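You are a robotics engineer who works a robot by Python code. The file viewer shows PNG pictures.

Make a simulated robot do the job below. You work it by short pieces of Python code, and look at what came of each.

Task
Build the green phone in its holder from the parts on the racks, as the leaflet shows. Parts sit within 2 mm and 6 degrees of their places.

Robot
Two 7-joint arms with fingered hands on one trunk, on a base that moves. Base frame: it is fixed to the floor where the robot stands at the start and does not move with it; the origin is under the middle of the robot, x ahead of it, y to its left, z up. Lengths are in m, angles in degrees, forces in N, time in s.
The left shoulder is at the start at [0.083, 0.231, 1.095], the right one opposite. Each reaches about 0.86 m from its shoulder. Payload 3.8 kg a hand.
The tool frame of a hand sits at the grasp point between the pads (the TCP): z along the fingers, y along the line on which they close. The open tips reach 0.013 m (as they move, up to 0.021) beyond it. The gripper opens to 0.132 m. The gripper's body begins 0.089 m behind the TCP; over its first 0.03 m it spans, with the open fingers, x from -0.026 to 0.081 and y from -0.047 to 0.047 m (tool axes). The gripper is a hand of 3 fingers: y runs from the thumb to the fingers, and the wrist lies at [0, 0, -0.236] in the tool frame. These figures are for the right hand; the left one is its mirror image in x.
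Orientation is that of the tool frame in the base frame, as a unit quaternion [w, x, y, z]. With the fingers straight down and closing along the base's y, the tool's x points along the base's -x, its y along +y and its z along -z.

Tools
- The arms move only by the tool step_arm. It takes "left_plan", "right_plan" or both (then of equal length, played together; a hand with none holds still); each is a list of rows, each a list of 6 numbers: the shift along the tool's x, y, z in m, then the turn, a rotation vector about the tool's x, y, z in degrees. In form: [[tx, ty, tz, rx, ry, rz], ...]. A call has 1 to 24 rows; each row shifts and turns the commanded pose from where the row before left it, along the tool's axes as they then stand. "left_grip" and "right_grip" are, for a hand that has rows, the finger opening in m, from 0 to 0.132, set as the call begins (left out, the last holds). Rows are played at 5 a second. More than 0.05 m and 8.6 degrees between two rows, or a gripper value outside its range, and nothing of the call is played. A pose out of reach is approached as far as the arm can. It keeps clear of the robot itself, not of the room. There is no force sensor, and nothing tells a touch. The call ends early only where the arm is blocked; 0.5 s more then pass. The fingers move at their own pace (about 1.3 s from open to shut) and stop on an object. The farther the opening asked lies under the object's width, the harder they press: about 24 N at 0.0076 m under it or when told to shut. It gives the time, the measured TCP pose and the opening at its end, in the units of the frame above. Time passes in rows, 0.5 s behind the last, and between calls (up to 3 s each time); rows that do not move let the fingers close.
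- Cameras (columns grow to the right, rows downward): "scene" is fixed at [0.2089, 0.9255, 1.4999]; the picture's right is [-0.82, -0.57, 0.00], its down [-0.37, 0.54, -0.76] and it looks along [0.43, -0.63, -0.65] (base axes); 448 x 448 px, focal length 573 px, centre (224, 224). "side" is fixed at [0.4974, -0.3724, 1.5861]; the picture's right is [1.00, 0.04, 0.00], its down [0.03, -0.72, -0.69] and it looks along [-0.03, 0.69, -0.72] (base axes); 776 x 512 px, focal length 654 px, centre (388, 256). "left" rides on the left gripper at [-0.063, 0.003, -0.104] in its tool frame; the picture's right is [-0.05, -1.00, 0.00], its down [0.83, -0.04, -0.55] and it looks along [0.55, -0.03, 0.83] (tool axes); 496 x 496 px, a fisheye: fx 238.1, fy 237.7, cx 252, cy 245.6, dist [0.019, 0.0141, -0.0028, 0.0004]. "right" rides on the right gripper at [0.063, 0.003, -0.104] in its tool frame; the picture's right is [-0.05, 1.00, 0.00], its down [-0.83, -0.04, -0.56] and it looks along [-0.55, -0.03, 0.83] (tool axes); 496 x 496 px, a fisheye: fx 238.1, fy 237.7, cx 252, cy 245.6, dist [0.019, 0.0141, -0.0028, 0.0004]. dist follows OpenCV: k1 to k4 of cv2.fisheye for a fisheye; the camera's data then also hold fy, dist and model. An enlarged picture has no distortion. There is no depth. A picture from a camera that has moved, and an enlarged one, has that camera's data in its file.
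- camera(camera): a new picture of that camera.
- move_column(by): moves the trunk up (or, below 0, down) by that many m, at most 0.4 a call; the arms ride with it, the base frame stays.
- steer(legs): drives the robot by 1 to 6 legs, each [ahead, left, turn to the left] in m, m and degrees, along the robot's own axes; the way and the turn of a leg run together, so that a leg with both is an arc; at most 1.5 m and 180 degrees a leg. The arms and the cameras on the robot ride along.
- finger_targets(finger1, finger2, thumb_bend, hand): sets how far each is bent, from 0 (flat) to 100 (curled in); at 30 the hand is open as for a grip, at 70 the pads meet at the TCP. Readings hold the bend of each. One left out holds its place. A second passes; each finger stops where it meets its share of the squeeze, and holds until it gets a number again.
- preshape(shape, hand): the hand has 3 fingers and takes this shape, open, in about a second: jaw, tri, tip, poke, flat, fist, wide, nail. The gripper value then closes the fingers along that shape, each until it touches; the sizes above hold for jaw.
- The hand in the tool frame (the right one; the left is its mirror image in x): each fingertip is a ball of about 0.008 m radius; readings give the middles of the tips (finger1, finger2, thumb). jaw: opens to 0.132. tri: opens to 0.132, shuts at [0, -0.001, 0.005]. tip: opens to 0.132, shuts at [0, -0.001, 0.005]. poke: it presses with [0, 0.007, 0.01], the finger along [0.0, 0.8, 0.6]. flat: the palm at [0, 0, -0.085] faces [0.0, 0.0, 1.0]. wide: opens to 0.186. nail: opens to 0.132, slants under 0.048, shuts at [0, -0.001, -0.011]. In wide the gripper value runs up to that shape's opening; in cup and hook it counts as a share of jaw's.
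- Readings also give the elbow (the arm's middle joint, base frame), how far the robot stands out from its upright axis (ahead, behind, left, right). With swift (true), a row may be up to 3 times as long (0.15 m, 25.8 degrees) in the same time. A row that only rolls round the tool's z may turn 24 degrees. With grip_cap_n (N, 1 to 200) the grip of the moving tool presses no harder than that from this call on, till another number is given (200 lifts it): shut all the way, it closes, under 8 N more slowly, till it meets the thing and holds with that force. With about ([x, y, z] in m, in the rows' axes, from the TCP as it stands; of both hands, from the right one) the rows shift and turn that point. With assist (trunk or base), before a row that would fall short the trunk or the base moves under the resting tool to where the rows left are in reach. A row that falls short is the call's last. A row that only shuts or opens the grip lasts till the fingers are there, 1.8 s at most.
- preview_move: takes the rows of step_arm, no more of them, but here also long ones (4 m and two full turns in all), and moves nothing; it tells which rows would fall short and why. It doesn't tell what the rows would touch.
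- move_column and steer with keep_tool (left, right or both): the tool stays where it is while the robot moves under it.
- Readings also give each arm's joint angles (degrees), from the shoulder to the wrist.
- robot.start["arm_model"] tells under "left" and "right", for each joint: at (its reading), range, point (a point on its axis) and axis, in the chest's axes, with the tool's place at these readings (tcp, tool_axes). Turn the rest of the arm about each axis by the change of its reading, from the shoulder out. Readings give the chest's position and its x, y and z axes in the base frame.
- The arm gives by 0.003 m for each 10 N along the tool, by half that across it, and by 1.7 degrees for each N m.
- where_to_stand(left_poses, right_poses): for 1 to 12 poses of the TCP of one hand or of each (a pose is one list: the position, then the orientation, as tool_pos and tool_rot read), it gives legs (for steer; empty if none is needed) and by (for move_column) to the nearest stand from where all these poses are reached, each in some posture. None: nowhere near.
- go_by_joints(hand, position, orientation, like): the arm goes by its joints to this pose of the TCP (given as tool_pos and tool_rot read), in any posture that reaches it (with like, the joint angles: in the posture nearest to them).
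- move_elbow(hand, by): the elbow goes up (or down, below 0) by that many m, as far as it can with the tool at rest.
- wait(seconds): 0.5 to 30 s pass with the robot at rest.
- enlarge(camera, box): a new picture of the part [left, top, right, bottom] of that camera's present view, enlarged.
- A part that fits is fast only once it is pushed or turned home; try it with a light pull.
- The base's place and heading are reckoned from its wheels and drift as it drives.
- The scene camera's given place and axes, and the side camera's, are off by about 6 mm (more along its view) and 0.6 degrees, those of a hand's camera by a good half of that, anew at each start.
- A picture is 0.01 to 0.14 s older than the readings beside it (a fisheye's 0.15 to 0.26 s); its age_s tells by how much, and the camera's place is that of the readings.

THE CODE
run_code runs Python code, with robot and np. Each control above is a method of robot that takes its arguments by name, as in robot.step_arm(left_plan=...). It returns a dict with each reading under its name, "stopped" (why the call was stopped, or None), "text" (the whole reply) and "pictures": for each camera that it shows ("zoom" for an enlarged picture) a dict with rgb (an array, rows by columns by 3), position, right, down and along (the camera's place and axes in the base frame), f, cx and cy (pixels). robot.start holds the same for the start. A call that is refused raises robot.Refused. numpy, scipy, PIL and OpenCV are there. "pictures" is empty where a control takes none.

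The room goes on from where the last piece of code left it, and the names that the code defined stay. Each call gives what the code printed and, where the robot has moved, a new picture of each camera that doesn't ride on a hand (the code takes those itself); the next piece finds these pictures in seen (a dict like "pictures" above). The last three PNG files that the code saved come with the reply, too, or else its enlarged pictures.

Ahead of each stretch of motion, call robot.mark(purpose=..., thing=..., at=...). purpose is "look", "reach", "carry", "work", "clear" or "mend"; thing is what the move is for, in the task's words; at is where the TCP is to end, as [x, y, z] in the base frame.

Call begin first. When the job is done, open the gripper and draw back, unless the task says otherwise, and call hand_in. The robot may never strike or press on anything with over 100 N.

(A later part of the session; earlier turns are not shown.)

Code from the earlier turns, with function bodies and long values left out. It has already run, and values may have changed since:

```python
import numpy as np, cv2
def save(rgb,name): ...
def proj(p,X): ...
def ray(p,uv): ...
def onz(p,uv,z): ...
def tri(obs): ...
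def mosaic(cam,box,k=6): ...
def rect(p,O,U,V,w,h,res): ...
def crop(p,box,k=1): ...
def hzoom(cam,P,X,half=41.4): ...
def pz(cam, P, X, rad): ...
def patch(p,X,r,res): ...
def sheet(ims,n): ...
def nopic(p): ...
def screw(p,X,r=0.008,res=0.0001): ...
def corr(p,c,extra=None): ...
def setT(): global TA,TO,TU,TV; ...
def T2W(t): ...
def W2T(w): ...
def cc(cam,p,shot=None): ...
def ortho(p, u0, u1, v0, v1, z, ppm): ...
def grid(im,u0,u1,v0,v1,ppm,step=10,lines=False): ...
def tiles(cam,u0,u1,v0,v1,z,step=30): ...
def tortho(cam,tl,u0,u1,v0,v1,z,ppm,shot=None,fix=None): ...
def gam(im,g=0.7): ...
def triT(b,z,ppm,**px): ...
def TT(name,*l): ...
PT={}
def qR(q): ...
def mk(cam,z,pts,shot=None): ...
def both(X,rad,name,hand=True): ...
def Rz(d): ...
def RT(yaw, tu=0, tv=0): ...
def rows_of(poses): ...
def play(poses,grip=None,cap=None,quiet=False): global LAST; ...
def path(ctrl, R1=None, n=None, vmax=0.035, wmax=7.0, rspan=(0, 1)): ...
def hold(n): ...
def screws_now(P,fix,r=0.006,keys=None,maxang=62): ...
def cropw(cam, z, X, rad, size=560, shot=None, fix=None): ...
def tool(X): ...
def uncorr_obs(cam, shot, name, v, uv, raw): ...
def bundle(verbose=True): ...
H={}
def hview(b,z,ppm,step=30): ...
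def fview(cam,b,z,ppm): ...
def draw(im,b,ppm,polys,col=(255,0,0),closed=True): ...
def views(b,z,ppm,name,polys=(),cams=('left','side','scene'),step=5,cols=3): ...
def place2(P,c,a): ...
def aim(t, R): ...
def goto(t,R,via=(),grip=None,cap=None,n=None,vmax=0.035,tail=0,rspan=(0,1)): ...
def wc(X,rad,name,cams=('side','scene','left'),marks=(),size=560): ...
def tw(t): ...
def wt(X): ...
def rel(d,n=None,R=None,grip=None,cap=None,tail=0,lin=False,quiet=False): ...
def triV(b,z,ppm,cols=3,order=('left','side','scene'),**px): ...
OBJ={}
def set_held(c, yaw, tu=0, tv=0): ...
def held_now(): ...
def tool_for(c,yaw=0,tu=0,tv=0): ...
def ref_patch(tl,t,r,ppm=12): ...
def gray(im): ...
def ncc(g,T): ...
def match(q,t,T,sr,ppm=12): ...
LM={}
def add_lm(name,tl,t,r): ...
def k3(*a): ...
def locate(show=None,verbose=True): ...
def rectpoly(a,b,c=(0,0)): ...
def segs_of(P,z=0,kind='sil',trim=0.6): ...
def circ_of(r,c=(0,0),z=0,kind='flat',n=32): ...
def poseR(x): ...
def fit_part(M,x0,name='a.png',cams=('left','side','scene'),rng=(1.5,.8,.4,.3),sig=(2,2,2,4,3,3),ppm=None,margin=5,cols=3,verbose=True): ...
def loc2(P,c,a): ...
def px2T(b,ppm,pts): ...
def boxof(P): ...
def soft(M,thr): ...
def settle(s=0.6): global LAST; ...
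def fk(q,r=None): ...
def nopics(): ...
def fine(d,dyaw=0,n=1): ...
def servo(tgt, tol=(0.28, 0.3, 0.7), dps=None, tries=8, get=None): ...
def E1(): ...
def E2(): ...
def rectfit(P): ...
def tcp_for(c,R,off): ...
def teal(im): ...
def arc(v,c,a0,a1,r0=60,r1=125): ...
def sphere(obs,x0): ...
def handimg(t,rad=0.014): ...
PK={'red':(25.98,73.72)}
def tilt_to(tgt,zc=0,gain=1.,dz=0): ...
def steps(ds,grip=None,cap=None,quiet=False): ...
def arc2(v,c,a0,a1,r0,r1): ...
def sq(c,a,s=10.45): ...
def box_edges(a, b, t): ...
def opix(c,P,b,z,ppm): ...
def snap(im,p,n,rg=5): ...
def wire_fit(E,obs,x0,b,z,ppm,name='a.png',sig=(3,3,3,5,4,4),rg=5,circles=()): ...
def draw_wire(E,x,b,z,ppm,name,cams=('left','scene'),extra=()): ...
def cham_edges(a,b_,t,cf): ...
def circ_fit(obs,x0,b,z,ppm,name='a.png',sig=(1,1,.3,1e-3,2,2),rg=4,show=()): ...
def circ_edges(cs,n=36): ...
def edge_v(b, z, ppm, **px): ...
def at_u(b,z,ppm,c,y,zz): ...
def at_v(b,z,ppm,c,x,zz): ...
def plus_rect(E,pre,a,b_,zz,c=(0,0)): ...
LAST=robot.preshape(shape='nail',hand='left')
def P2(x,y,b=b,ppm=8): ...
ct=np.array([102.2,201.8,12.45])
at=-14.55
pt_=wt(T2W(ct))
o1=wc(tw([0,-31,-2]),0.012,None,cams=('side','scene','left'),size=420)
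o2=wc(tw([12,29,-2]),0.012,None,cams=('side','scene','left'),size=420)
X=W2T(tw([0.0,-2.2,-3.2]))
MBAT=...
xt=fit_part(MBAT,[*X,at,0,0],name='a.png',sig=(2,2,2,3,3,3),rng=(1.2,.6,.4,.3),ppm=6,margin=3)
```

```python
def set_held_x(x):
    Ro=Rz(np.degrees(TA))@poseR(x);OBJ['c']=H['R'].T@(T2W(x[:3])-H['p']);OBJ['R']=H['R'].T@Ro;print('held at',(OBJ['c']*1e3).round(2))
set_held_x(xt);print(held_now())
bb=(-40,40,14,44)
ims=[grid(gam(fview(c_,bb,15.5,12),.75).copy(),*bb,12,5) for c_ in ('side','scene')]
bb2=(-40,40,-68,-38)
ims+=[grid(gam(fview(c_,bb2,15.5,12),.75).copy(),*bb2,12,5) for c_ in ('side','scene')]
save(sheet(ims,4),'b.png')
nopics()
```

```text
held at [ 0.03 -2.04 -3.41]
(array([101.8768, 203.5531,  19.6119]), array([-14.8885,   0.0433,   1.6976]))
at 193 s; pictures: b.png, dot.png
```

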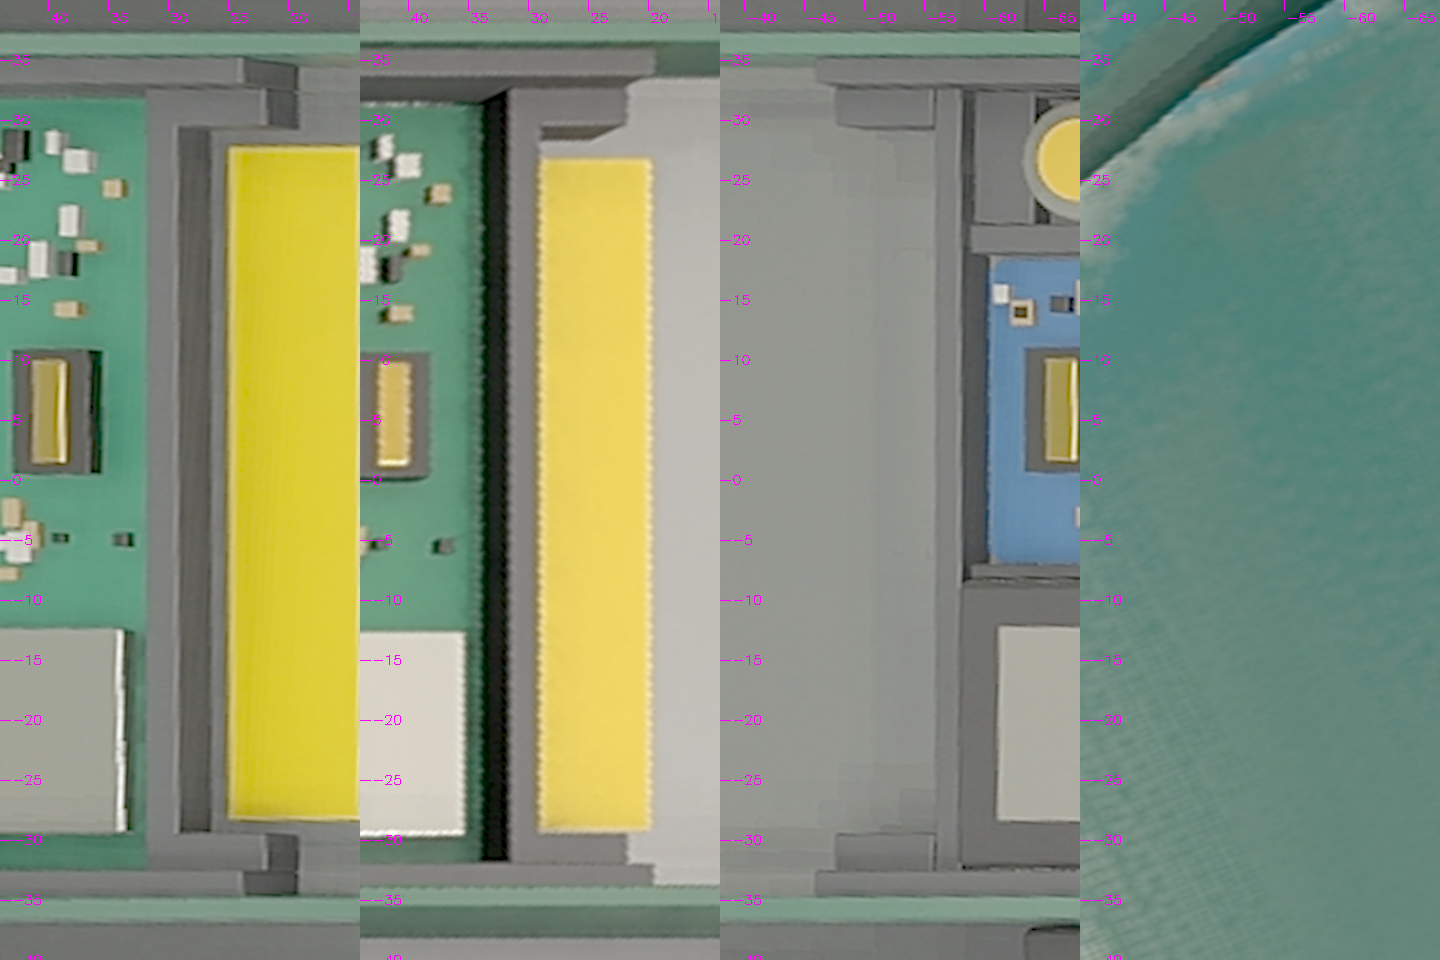

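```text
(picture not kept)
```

```python
PK['bat']=(0.07,-13.42)
H['dp']=np.array([-0.4,0.6,-1.9]);H['dr']=np.array([0.1,-0.1,0.12])
tg=np.r_[PK['bat'],22.6];t,R=tool_for(tg,-0.08);print(t.round(2))
robot.mark(purpose='carry',thing='battery',at=list(T2W(t-[0,0,3])))
goto(t,R,via=[(98,198,52),(t[0]+6,t[1]+14,54)],vmax=0.028)
settle(0.7);locate();print(LAST['left_fingertips'])
c,e=held_now();print(c.round(2),e.round(2))
xt=fit_part(MBAT,np.r_[c,e],name='a.png',sig=(2,2,2,3,3,3),rng=(1.0,.6,.4,.3),ppm=6,margin=5)
nopics()
```

```text
[ -1.87 -13.37  19.13]
t 196.1 n 14 cmdT [ -1.5 -14.   21. ] err [ 0.4 -0.9 -0.4] [0.11 0.11 0.27] w 0.0497 stopped None
t 196.8 read-cmd [ 0.6 -0.9 -0.1] w 0.0497
loc 9/9 M+- S+- H+ txt0 txt1 uc0 uc1 uc2 uc3 rms 1.0 ex [-1.8  0.1  3.1] [-0.05 -0.02  0.08] TCP [ -2.   -15.52  18.96] -cmd [-0.52 -1.54 -2.07] [0.2  0.15 0.16]
[[-0.012, 0.0323, -0.0098], [0.0114, 0.0322, -0.0104], [0.0002, -0.0338, -0.0088]]
[ -0.04 -15.57  22.42] [-0.04  0.1   0.25]
fit [  0.03 -15.56  22.48  -0.01   0.34   0.25] ['left 125/178', 'side 113/160', 'scene 123/159']
at 197 s; pictures: scene, side, a.png, dot.png
```

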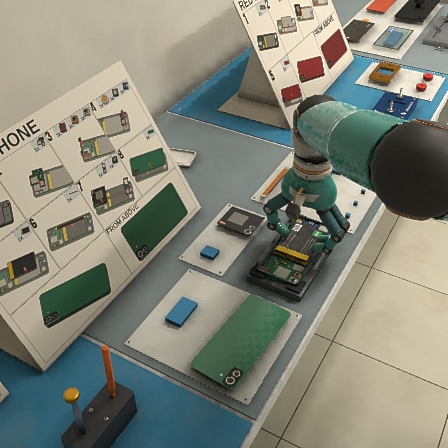

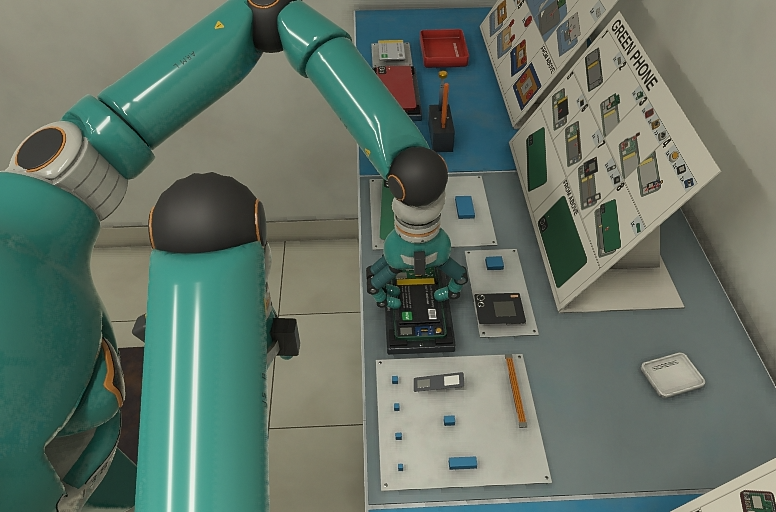

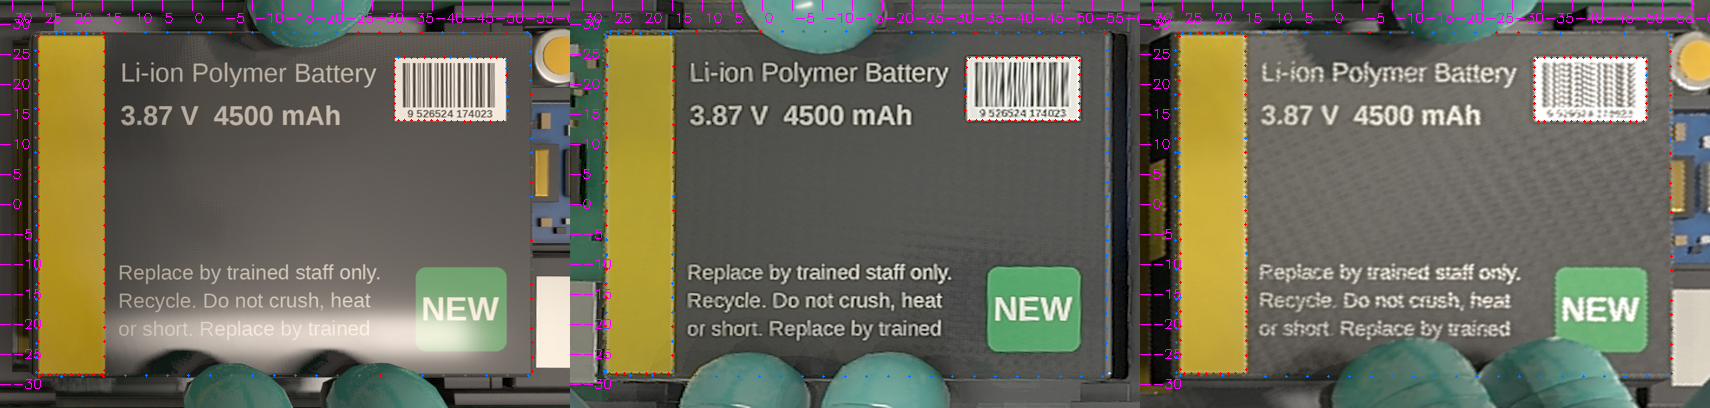

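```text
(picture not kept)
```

```python
set_held_x(xt)
fine((0.05,1.5,-1.5),n=2)
c,e=held_now()
xt=fit_part(MBAT,np.r_[c,e],name='a.png',sig=(2,2,2,3,3,3),rng=(.6,.4,.3),ppm=6,margin=5)
EBT=cham_edges(58.0,83.8,4.9,0.7)
nopics()
```

```text
held at [ 0.01 -2.11 -3.47]
t 198.2 read-cmd [ 0.5 -0.6  0.4] w 0.0497
ask [ 0.05  1.5  -1.5   0.    0.    0.  ] got [-0.03  2.35 -1.3   0.02  0.01  0.01] n 9 dp [-0.6  -0.69 -1.87] ex [-1.3  0.1  1. ]
   held [  0.01 -13.21  21.18] [-0.    0.35  0.26]
fit [ -0.03 -13.22  21.12   0.06   0.31   0.33] ['left 144/184', 'side 127/161', 'scene 127/160']
at 198 s; pictures: scene, side, a.png, dot.png
```

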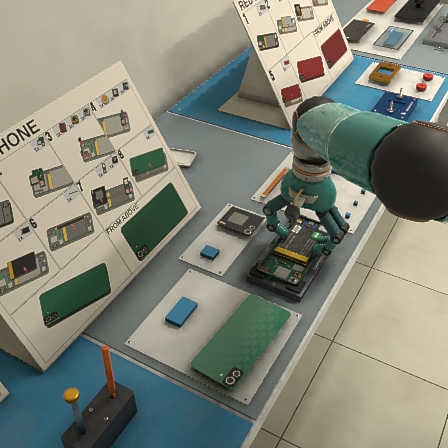

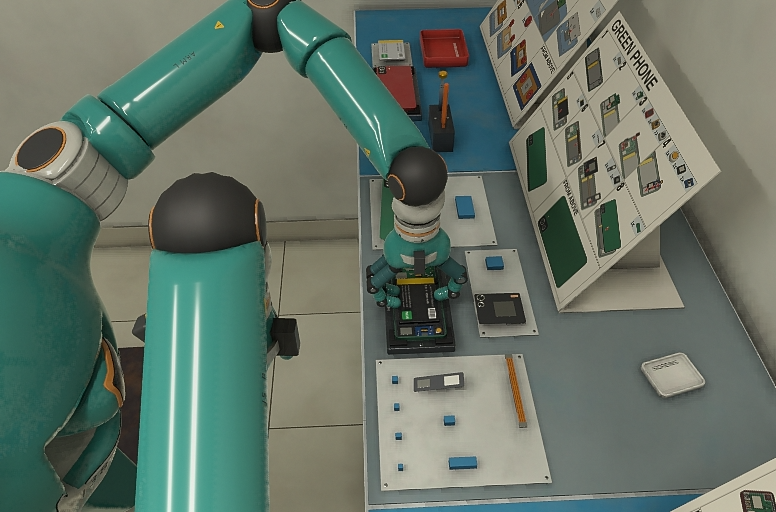

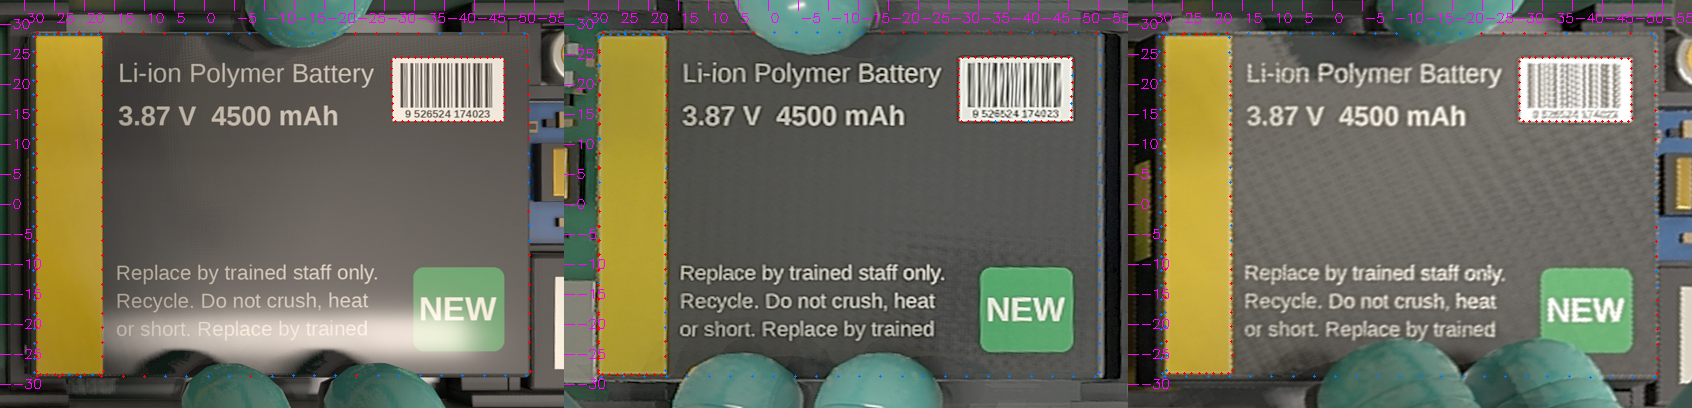

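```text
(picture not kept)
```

```python
robot.mark(purpose='clear',thing='battery',at=list(H['p']))
play(hold(2),grip=0.0525);settle(0.5);locate();OBJ.clear();print(LAST['left_fingertips'])
xt=fit_part(MBAT,[0,-13.3,17.3,0,0,0],name='a.png',sig=(2,2,2,3,3,3),rng=(1.5,1.0,.6,.4,.3),ppm=6,margin=6)
nopics()
```

```text
t 198.9 n 2 cmdT [ -1.4 -12.5  19.5] err [ 1.3 -0.3  0.9] [0.18 0.19 0.27] w 0.0507 stopped None
t 199.4 read-cmd [ 1.4 -0.2  1.2] w 0.0518
loc 10/10 M+- M-+ S+- H+ txt0 txt1 txt2 uc0 uc1 uc2 rms 0.6 ex [-1.7  1.   1.2] [-0.   -0.1   0.15] TCP [ -1.78 -13.33  18.62] -cmd [-0.36 -0.86 -0.91] [0.19 0.21 0.15]
[[-0.0123, 0.0324, -0.0084], [0.0116, 0.0329, -0.0077], [0.0005, -0.0347, -0.0075]]
fit [  0.04 -13.41  17.13   0.01  -0.03   0.07] ['left 149/183', 'side 134/164', 'scene 146/163']
at 199 s; pictures: scene, side, a.png, dot.png
```

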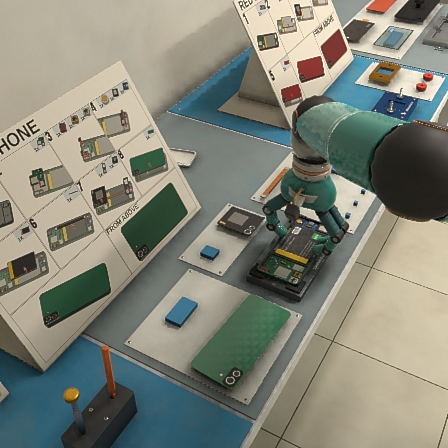

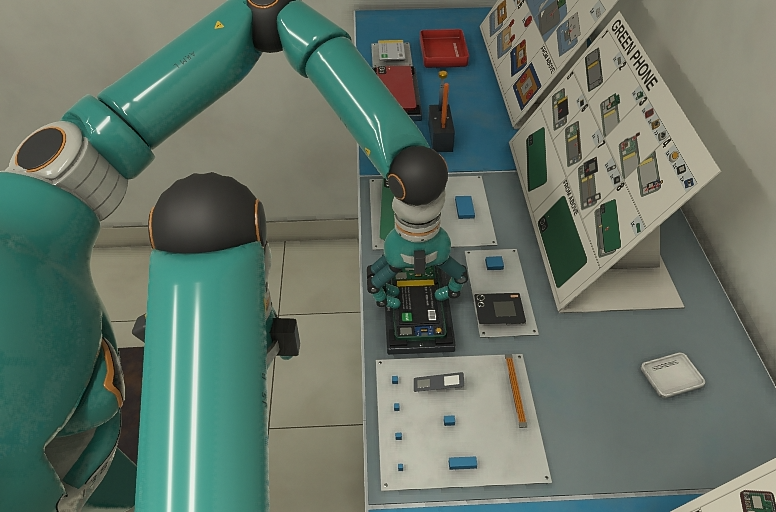

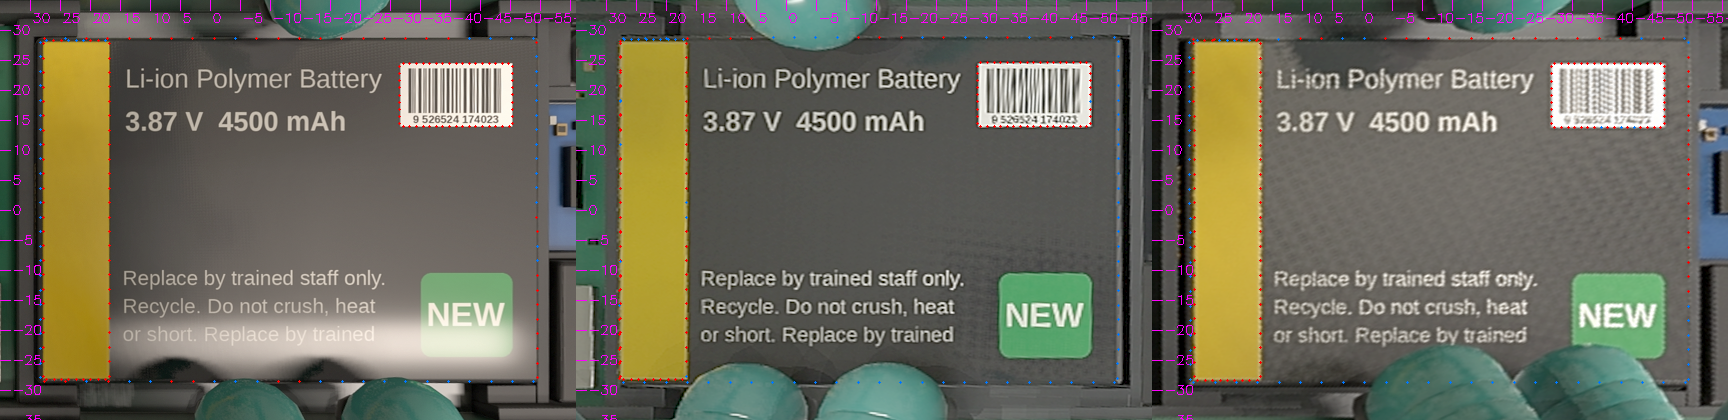

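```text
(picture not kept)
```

```python
b=(106,136,-232,-100);z=8.3
ims=[grid(fview(c_,b,z,12),*b,12,10) for c_ in ('side','scene')]
save(np.vstack(ims),'a.png')
p=robot.enlarge(camera='side',box=[545,110,625,190])['pictures']['zoom'];save(p['rgb'],'b.png')
p=robot.enlarge(camera='scene',box=[35,195,105,265])['pictures']['zoom'];save(p['rgb'],'c.png')
print(PT['flex'],PT['post'])
```

```text
[[ 125.7138 -116.1554    8.3125]
 [ 115.3381 -116.1554    8.3025]
 [ 125.7935 -215.5463    8.2128]
 [ 115.4278 -215.5463    8.2128]
 [ 125.8035 -222.4634    8.2028]] [[  34.0672 -210.8818    7.5151]
 [  20.0636 -210.8818    7.5052]]
at 199 s; pictures: a.png, b.png, c.png
```

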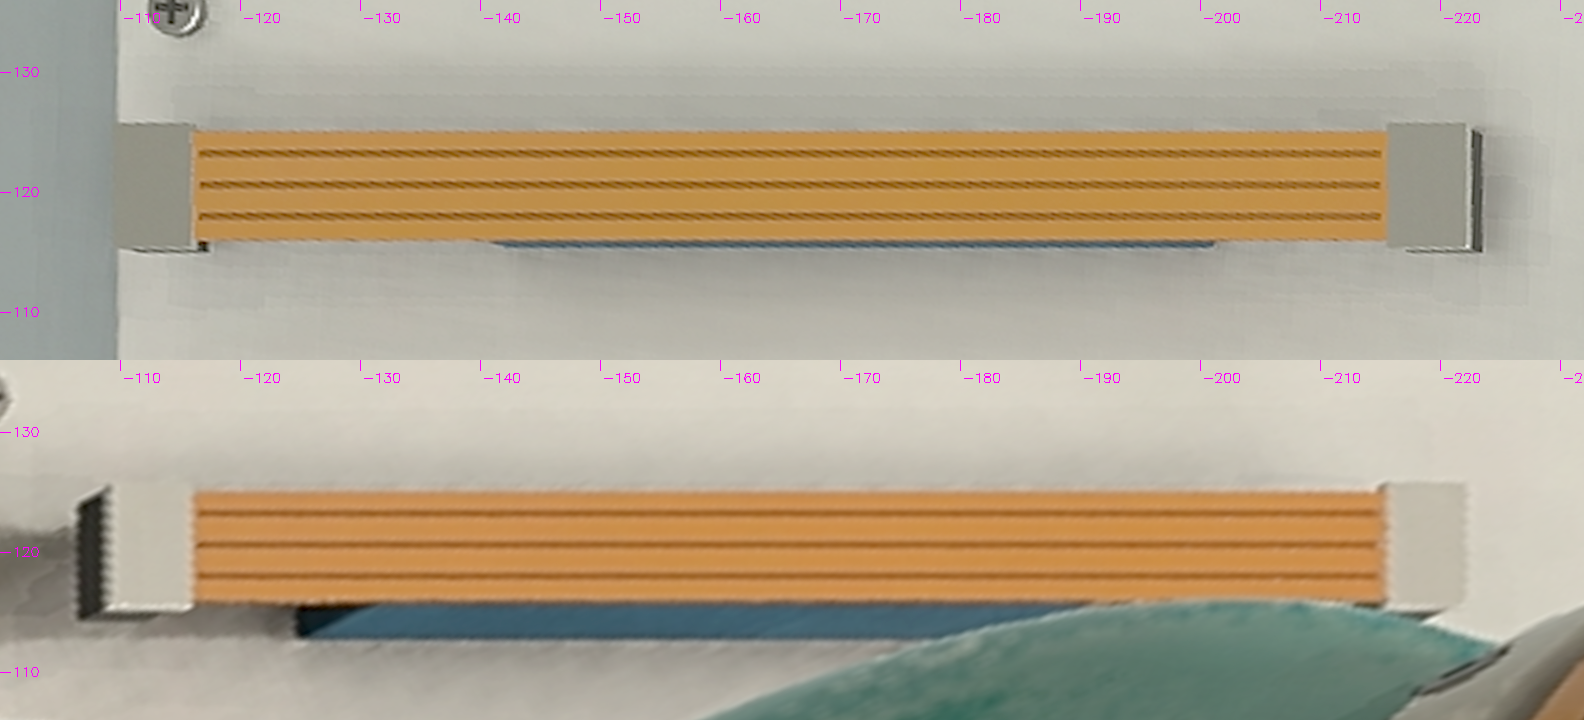

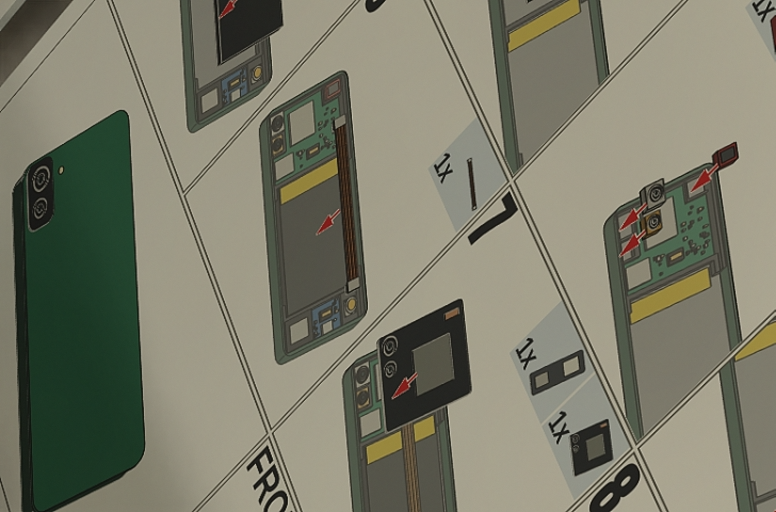

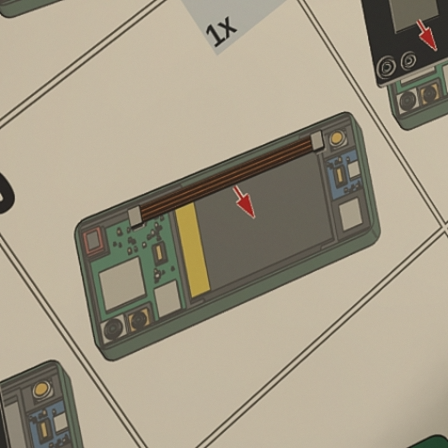

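```python
H['dp']=np.array([0.2,-0.7,-1.8]);H['dr']=np.array([0.1,0.0,0.1])
cf=np.array([120.57,-165.85,8.27]);af=0.05
Rf=RT(af+90);tf=tcp_for(cf,Rf,[0,-1.9,-4.2]);print(tf.round(2))
robot.mark(purpose='reach',thing='flex cable',at=list(T2W(tf)))
goto(tf+[0,0,4],Rf,via=[(0,-15,58),(tf[0]-6,tf[1]+8,62)],grip=0.011,vmax=0.032)
settle(0.7);locate();print(LAST['left_fingertips'])
print('part in tool',wt(T2W(cf)))
o=wc(T2W(cf+[0,0,2]),0.026,'a.png')
nopics()
```

```text
[ 118.67 -165.85    4.07]
t 202.0 n 11 cmdT [ 118.5 -165.2    9.9] err [ 0.4  2.  -1.5] [ 0.27 -0.15  0.37] w 0.0119 stopped None
t 202.7 read-cmd [ 0.3  1.9 -1.6] w 0.0119
loc 5/5 M-+ S++ S-+ H- M-- rms 0.3 ex [-1.4  0.6  3.6] [ 0.02 -0.08  0.12] TCP [ 118.47 -165.24    6.08] -cmd [-0.   -0.08 -3.79] [ 0.28 -0.16  0.3 ]
[[-0.0125, 0.0135, -0.011], [0.012, 0.0134, -0.0104], [-0.0005, -0.0141, -0.0126]]
part in tool [ 0.6 -2.1 -2.2]
at 203 s; pictures: scene, side, a.png, dot.png
```

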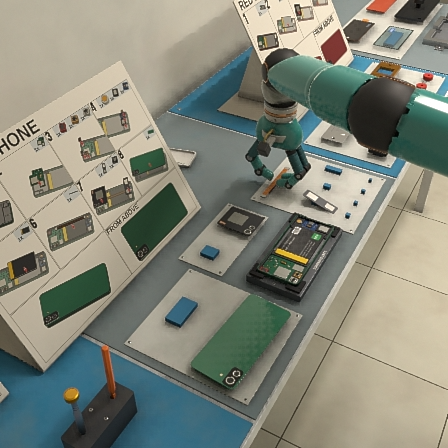

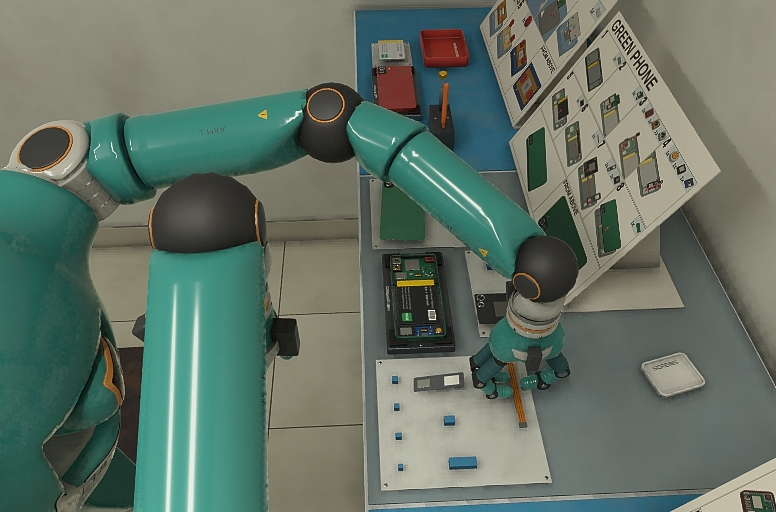

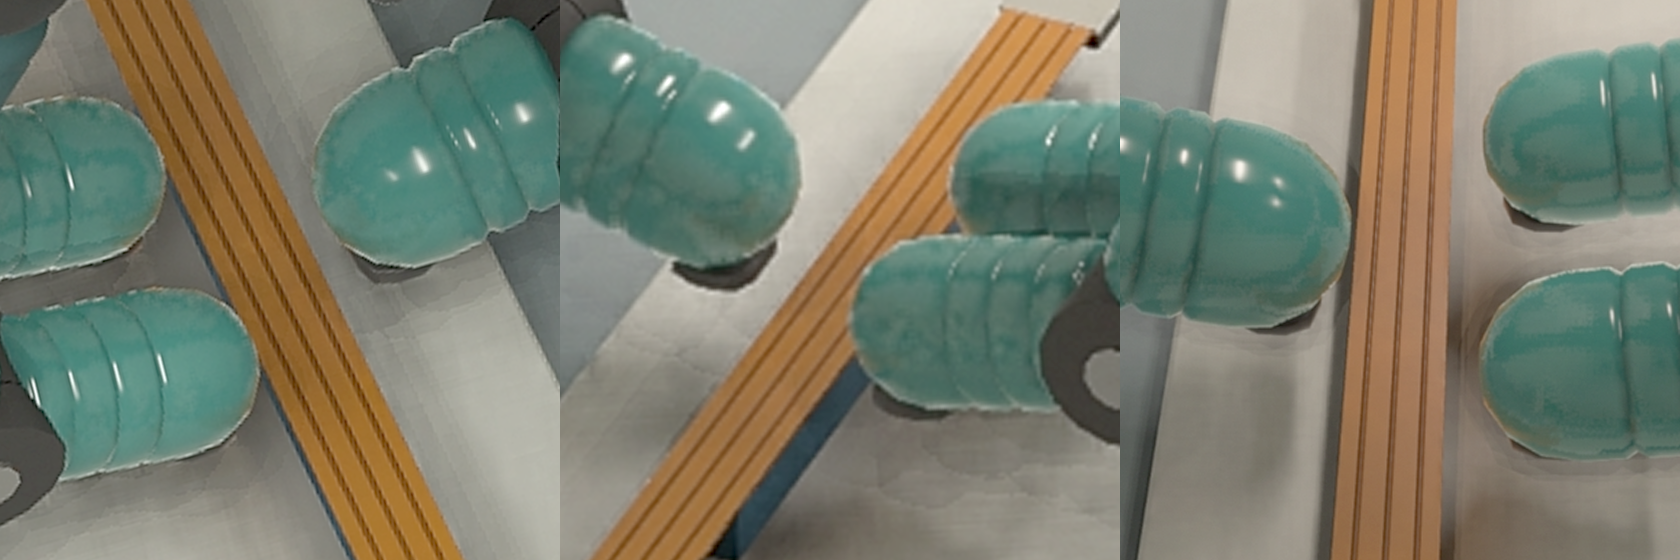

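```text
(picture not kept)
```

```python
rel((0,-0.3,-3.5),n=2,quiet=True);settle(0.7);locate()
pt_=wt(T2W(cf));print('part in tool',pt_)
if -5.7<pt_[2]<-4.1:
    play(hold(1),grip=0.0,cap=4);settle(0.5);locate();print(LAST['left_fingertips'])
o=wc(T2W(cf+[0,0,1]),0.022,'a.png')
nopics()
```

```text
t 204.2 read-cmd [ 1.7  1.6 -0.4] w 0.0119
loc 5/5 M-+ S++ S-+ H- M-- rms 0.3 ex [-0.9  0.5  3. ] [0.02 0.   0.03] TCP [ 119.15 -165.98    3.09] -cmd [ 0.68 -0.53 -3.28] [ 0.28 -0.15  0.3 ]
part in tool [-0.1 -1.4 -5.2]
t 205.3 n 1 cmdT [ 118.5 -165.5    6.4] err [ 1.8  1.7 -0. ] [ 0.27 -0.15  0.37] w 0.0029 stopped None
t 205.8 read-cmd [1.7 1.7 0.1] w 0.0027
loc 5/5 M-+ S++ S-+ H- M-- rms 0.3 ex [-0.9  0.5  3. ] [0.02 0.   0.03] TCP [ 119.22 -165.93    3.58] -cmd [ 0.75 -0.48 -2.79] [ 0.29 -0.17  0.3 ]
[[-0.0119, 0.009, -0.0103], [0.0117, 0.0095, -0.0105], [0.0003, -0.0107, -0.0119]]
at 206 s; pictures: scene, side, a.png, dot.png
```

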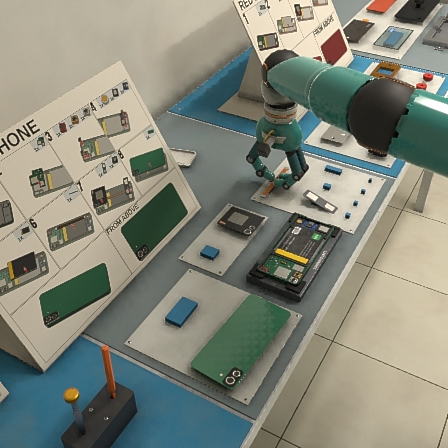

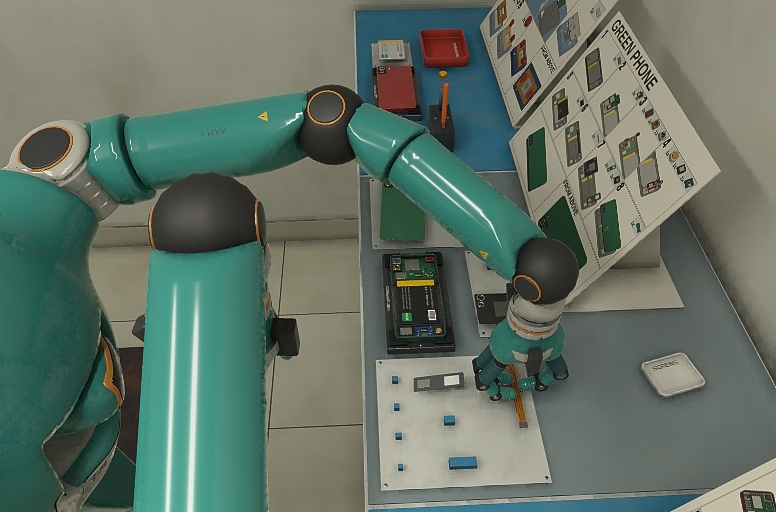

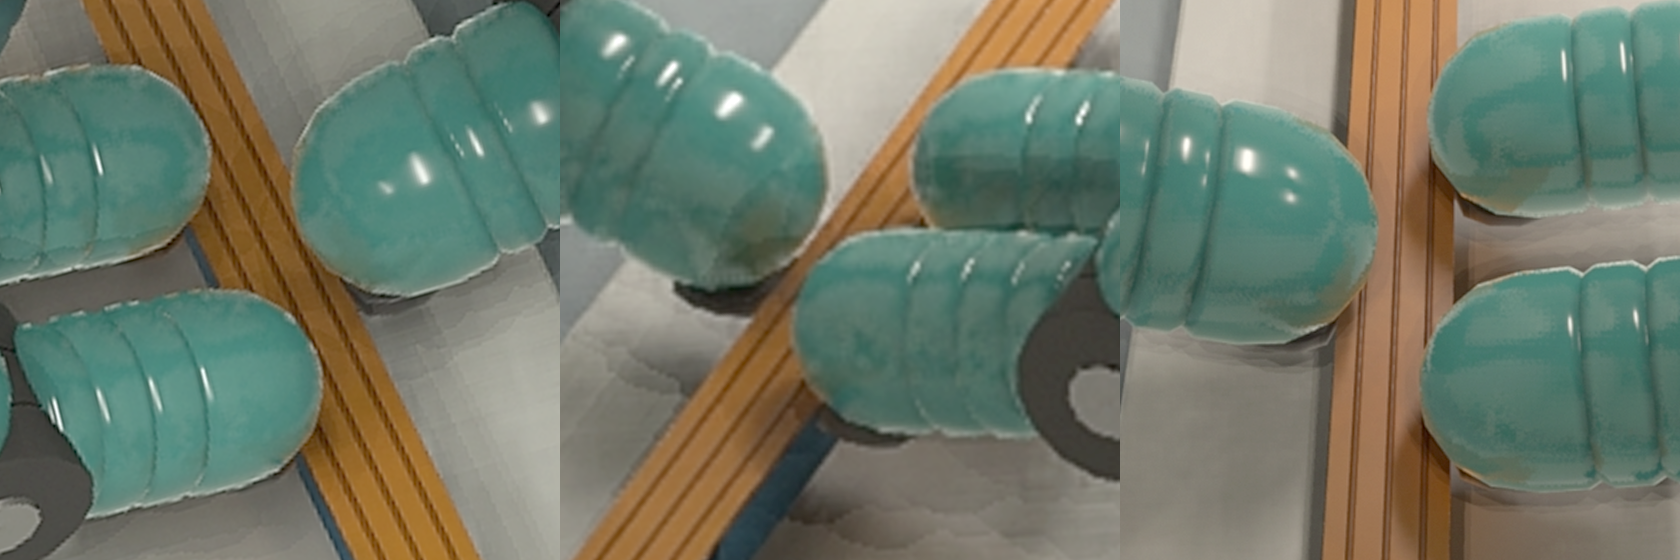

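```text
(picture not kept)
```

```python
robot.mark(purpose='carry',thing='flex cable',at=list(T2W([4,-12.7,14])))
steps([(0,0,1.5),(0,0,3),(0,0,4)])
settle(0.6);locate();print(LAST['left_fingertips'])
X=W2T(tw([-0.1,-2.1,-4.7]));print(X)
MFLX=np.r_[segs_of(rectpoly(9.0,99.0),kind='sil',trim=1.5)[np.abs(segs_of(rectpoly(9.0,99.0),trim=1.5)[:,3])>.5],segs_of(rectpoly(10.4,7,(0,53.15)),kind='sil'),segs_of(rectpoly(10.4,7,(0,-53.15)),kind='sil')]
xf=fit_part(MFLX,[*X,af,0,0],name='a.png',sig=(2,2,2,3,3,10),rng=(1.2,.6,.4,.3),ppm=10,margin=5,cols=1)
nopics()
```

```text
t 207.0 n 3 cmdT [ 118.5 -165.5   14.9] err [ 1.8  0.4 -0.6] [ 0.27 -0.15  0.37] w 0.0026 stopped None
t 207.6 read-cmd [ 1.8  0.5 -0.5] w 0.0026
loc 5/5 M-+ S++ S-+ H- M-- rms 0.4 ex [-0.6  1.8  2. ] [ 0.07 -0.02  0.08] TCP [ 118.96 -165.9    12.29] -cmd [ 0.49 -0.45 -2.58] [ 0.27 -0.15  0.31]
[[-0.0119, 0.009, -0.0103], [0.0117, 0.0095, -0.0105], [0.0003, -0.0107, -0.0119]]
[ 121.0499 -165.8087   16.9999]
fit [ 120.64 -165.83   16.68    0.3    -0.12    1.26] ['left 73/89', 'side 34/34', 'scene 45/48']
at 208 s; pictures: scene, side, a.png, dot.png
```

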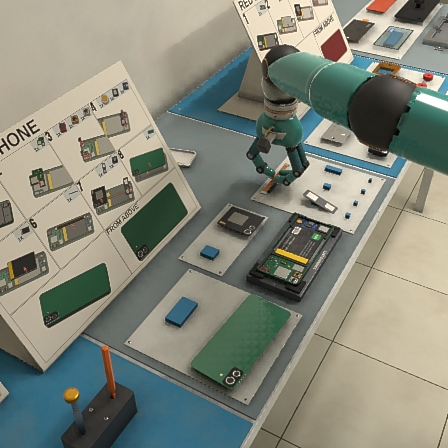

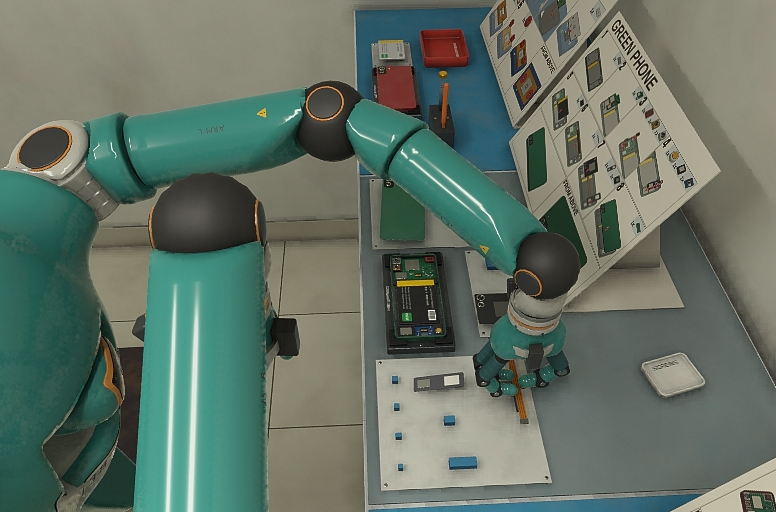

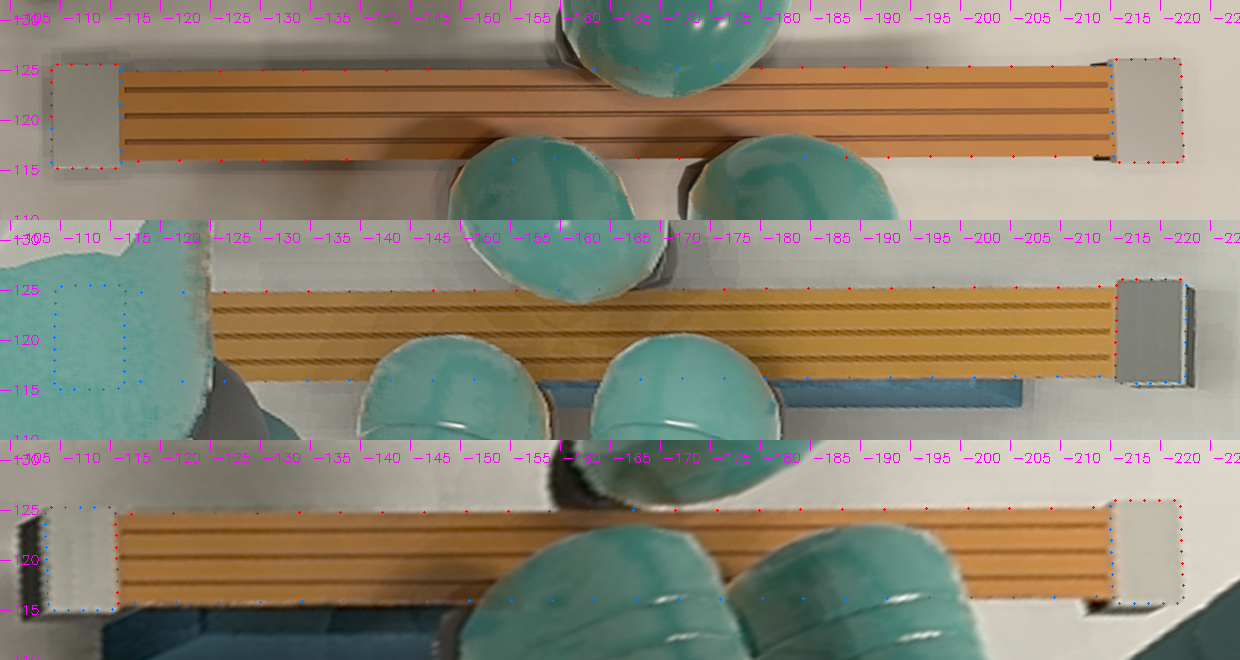

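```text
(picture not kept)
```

```python
set_held_x(xf)
b1=(-4,16,30,52);b2=(-4,16,-77,-55)
ims=[grid(gam(fview(c_,bb_,15,20),.75).copy(),*bb_,20,5) for bb_ in (b1,b2) for c_ in ('side','scene')]
save(sheet(ims,4),'b.png')
nopics()
```

```text
held at [-0.08 -1.69 -4.38]
at 208 s; pictures: b.png, dot.png
```

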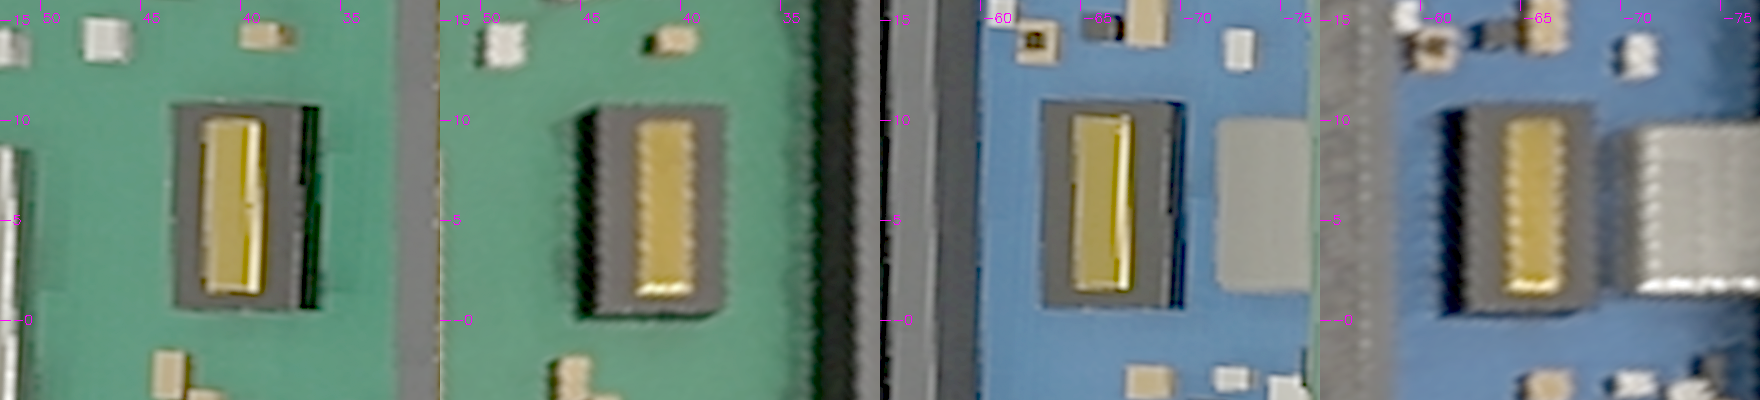

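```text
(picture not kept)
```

```python
PK['flex']=(5.82,-12.71)
H['dp']=np.array([-0.5,-0.9,-2.0]);H['dr']=np.array([0.2,0.1,0.16])
tg=np.r_[PK['flex'],19.9];t,R=tool_for(tg,0.05);print(t.round(2))
robot.mark(purpose='carry',thing='flex cable',at=list(T2W(t-[0,0,1.4])))
goto(t,R,via=[(116,-160,52),(t[0]+6,t[1]-8,52)],vmax=0.03)
settle(0.7);locate();print(LAST['left_fingertips'])
c,e=held_now();print(c.round(2),e.round(2))
xf=fit_part(MFLX,np.r_[c,e],name='a.png',sig=(2,2,2,3,3,10),rng=(1.0,.6,.4,.3),ppm=10,margin=6,cols=1)
nopics()
```

```text
[  4.24 -12.77  15.48]
t 210.1 n 11 cmdT [  4.7 -11.9  17.5] err [0.6 1.9 1.5] [0.33 0.39 0.16] w 0.0026 stopped None
t 210.8 read-cmd [0.7 1.6 1.9] w 0.0026
loc 9/9 M+- M-+ S+- H+ txt1 txt2 uc0 uc1 uc2 rms 0.9 ex [-1.4  0.5  1.9] [-0.01 -0.02  0.05] TCP [  3.63 -10.5   15.85] -cmd [-1.11  1.38 -1.63] [0.25 0.31 0.14]
[[-0.0119, 0.009, -0.0103], [0.0117, 0.0095, -0.0105], [0.0003, -0.0107, -0.0119]]
[  5.22 -10.44  20.26] [0.03 0.05 0.21]
fit [  5.29 -10.26  20.46   0.03   0.08  -0.59] ['left 70/89', 'side 32/40', 'scene 45/50']
at 211 s; pictures: scene, side, a.png, dot.png
```

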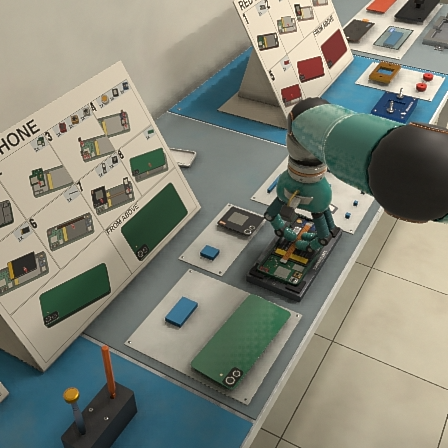

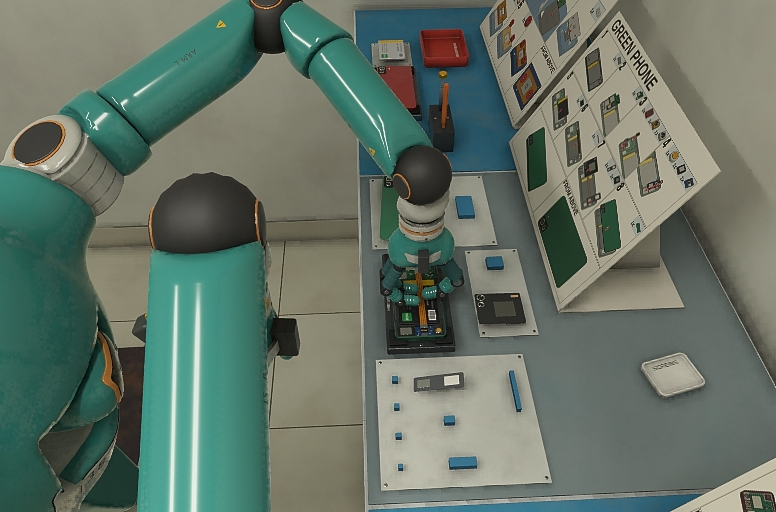

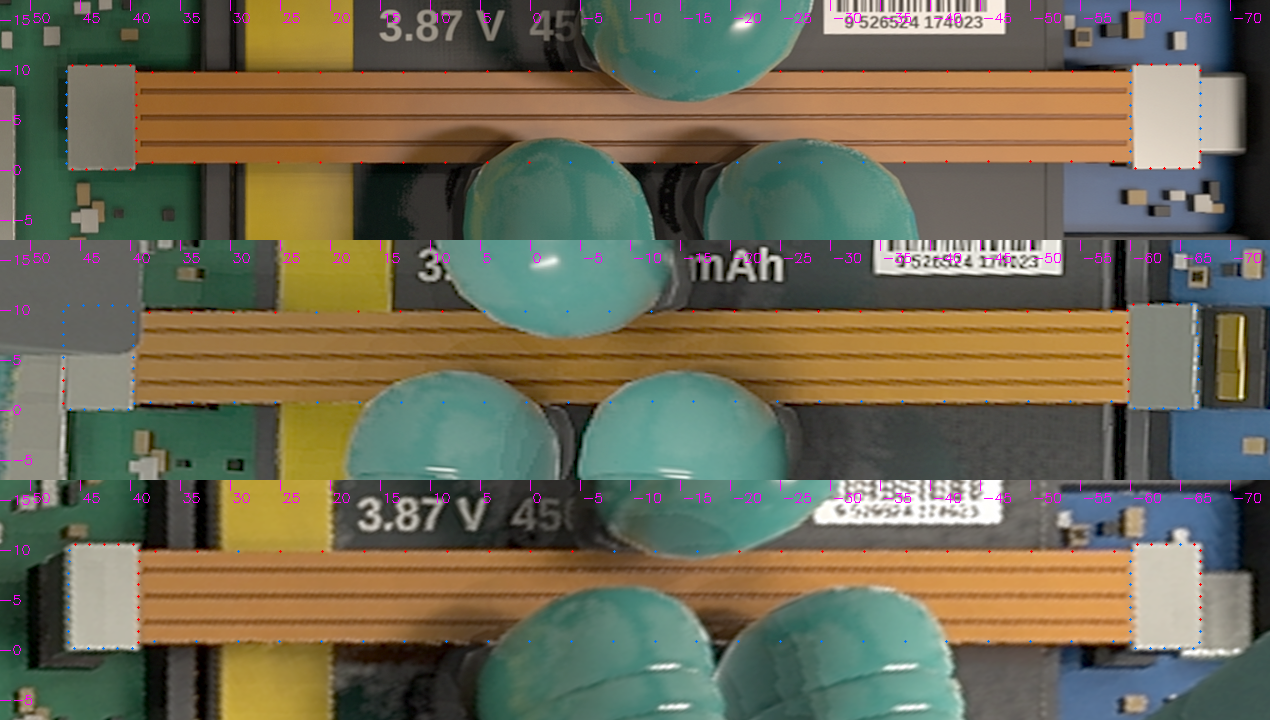

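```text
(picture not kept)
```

```python
set_held([5.27,-10.33,20.38],0.03,0.06,0)
fine((0.25,-1.45,-1.3),n=2)
c,e=held_now()
xf=fit_part(MFLX,np.r_[c,e],name='a.png',sig=(2,2,2,3,3,10),rng=(.6,.4,.3),ppm=10,margin=6,cols=1)
nopics()
```

```text
held at [-0.19 -1.74 -4.49]
t 212.2 read-cmd [-1.   1.   0.9] w 0.0026
ask [ 0.25 -1.45 -1.3   0.    0.    0.  ] got [-0.72 -3.05 -2.01 -0.01 -0.   -0.02] n 9 dp [-2.08 -0.23 -2.34] ex [-1.6  1.1  2.1]
   held [  4.55 -13.38  18.37] [ 0.01  0.05 -0.  ]
fit [  4.54 -13.26  18.47  -0.     0.06  -0.79] ['left 68/86', 'side 31/40', 'scene 48/51']
at 212 s; pictures: scene, side, a.png, dot.png
```

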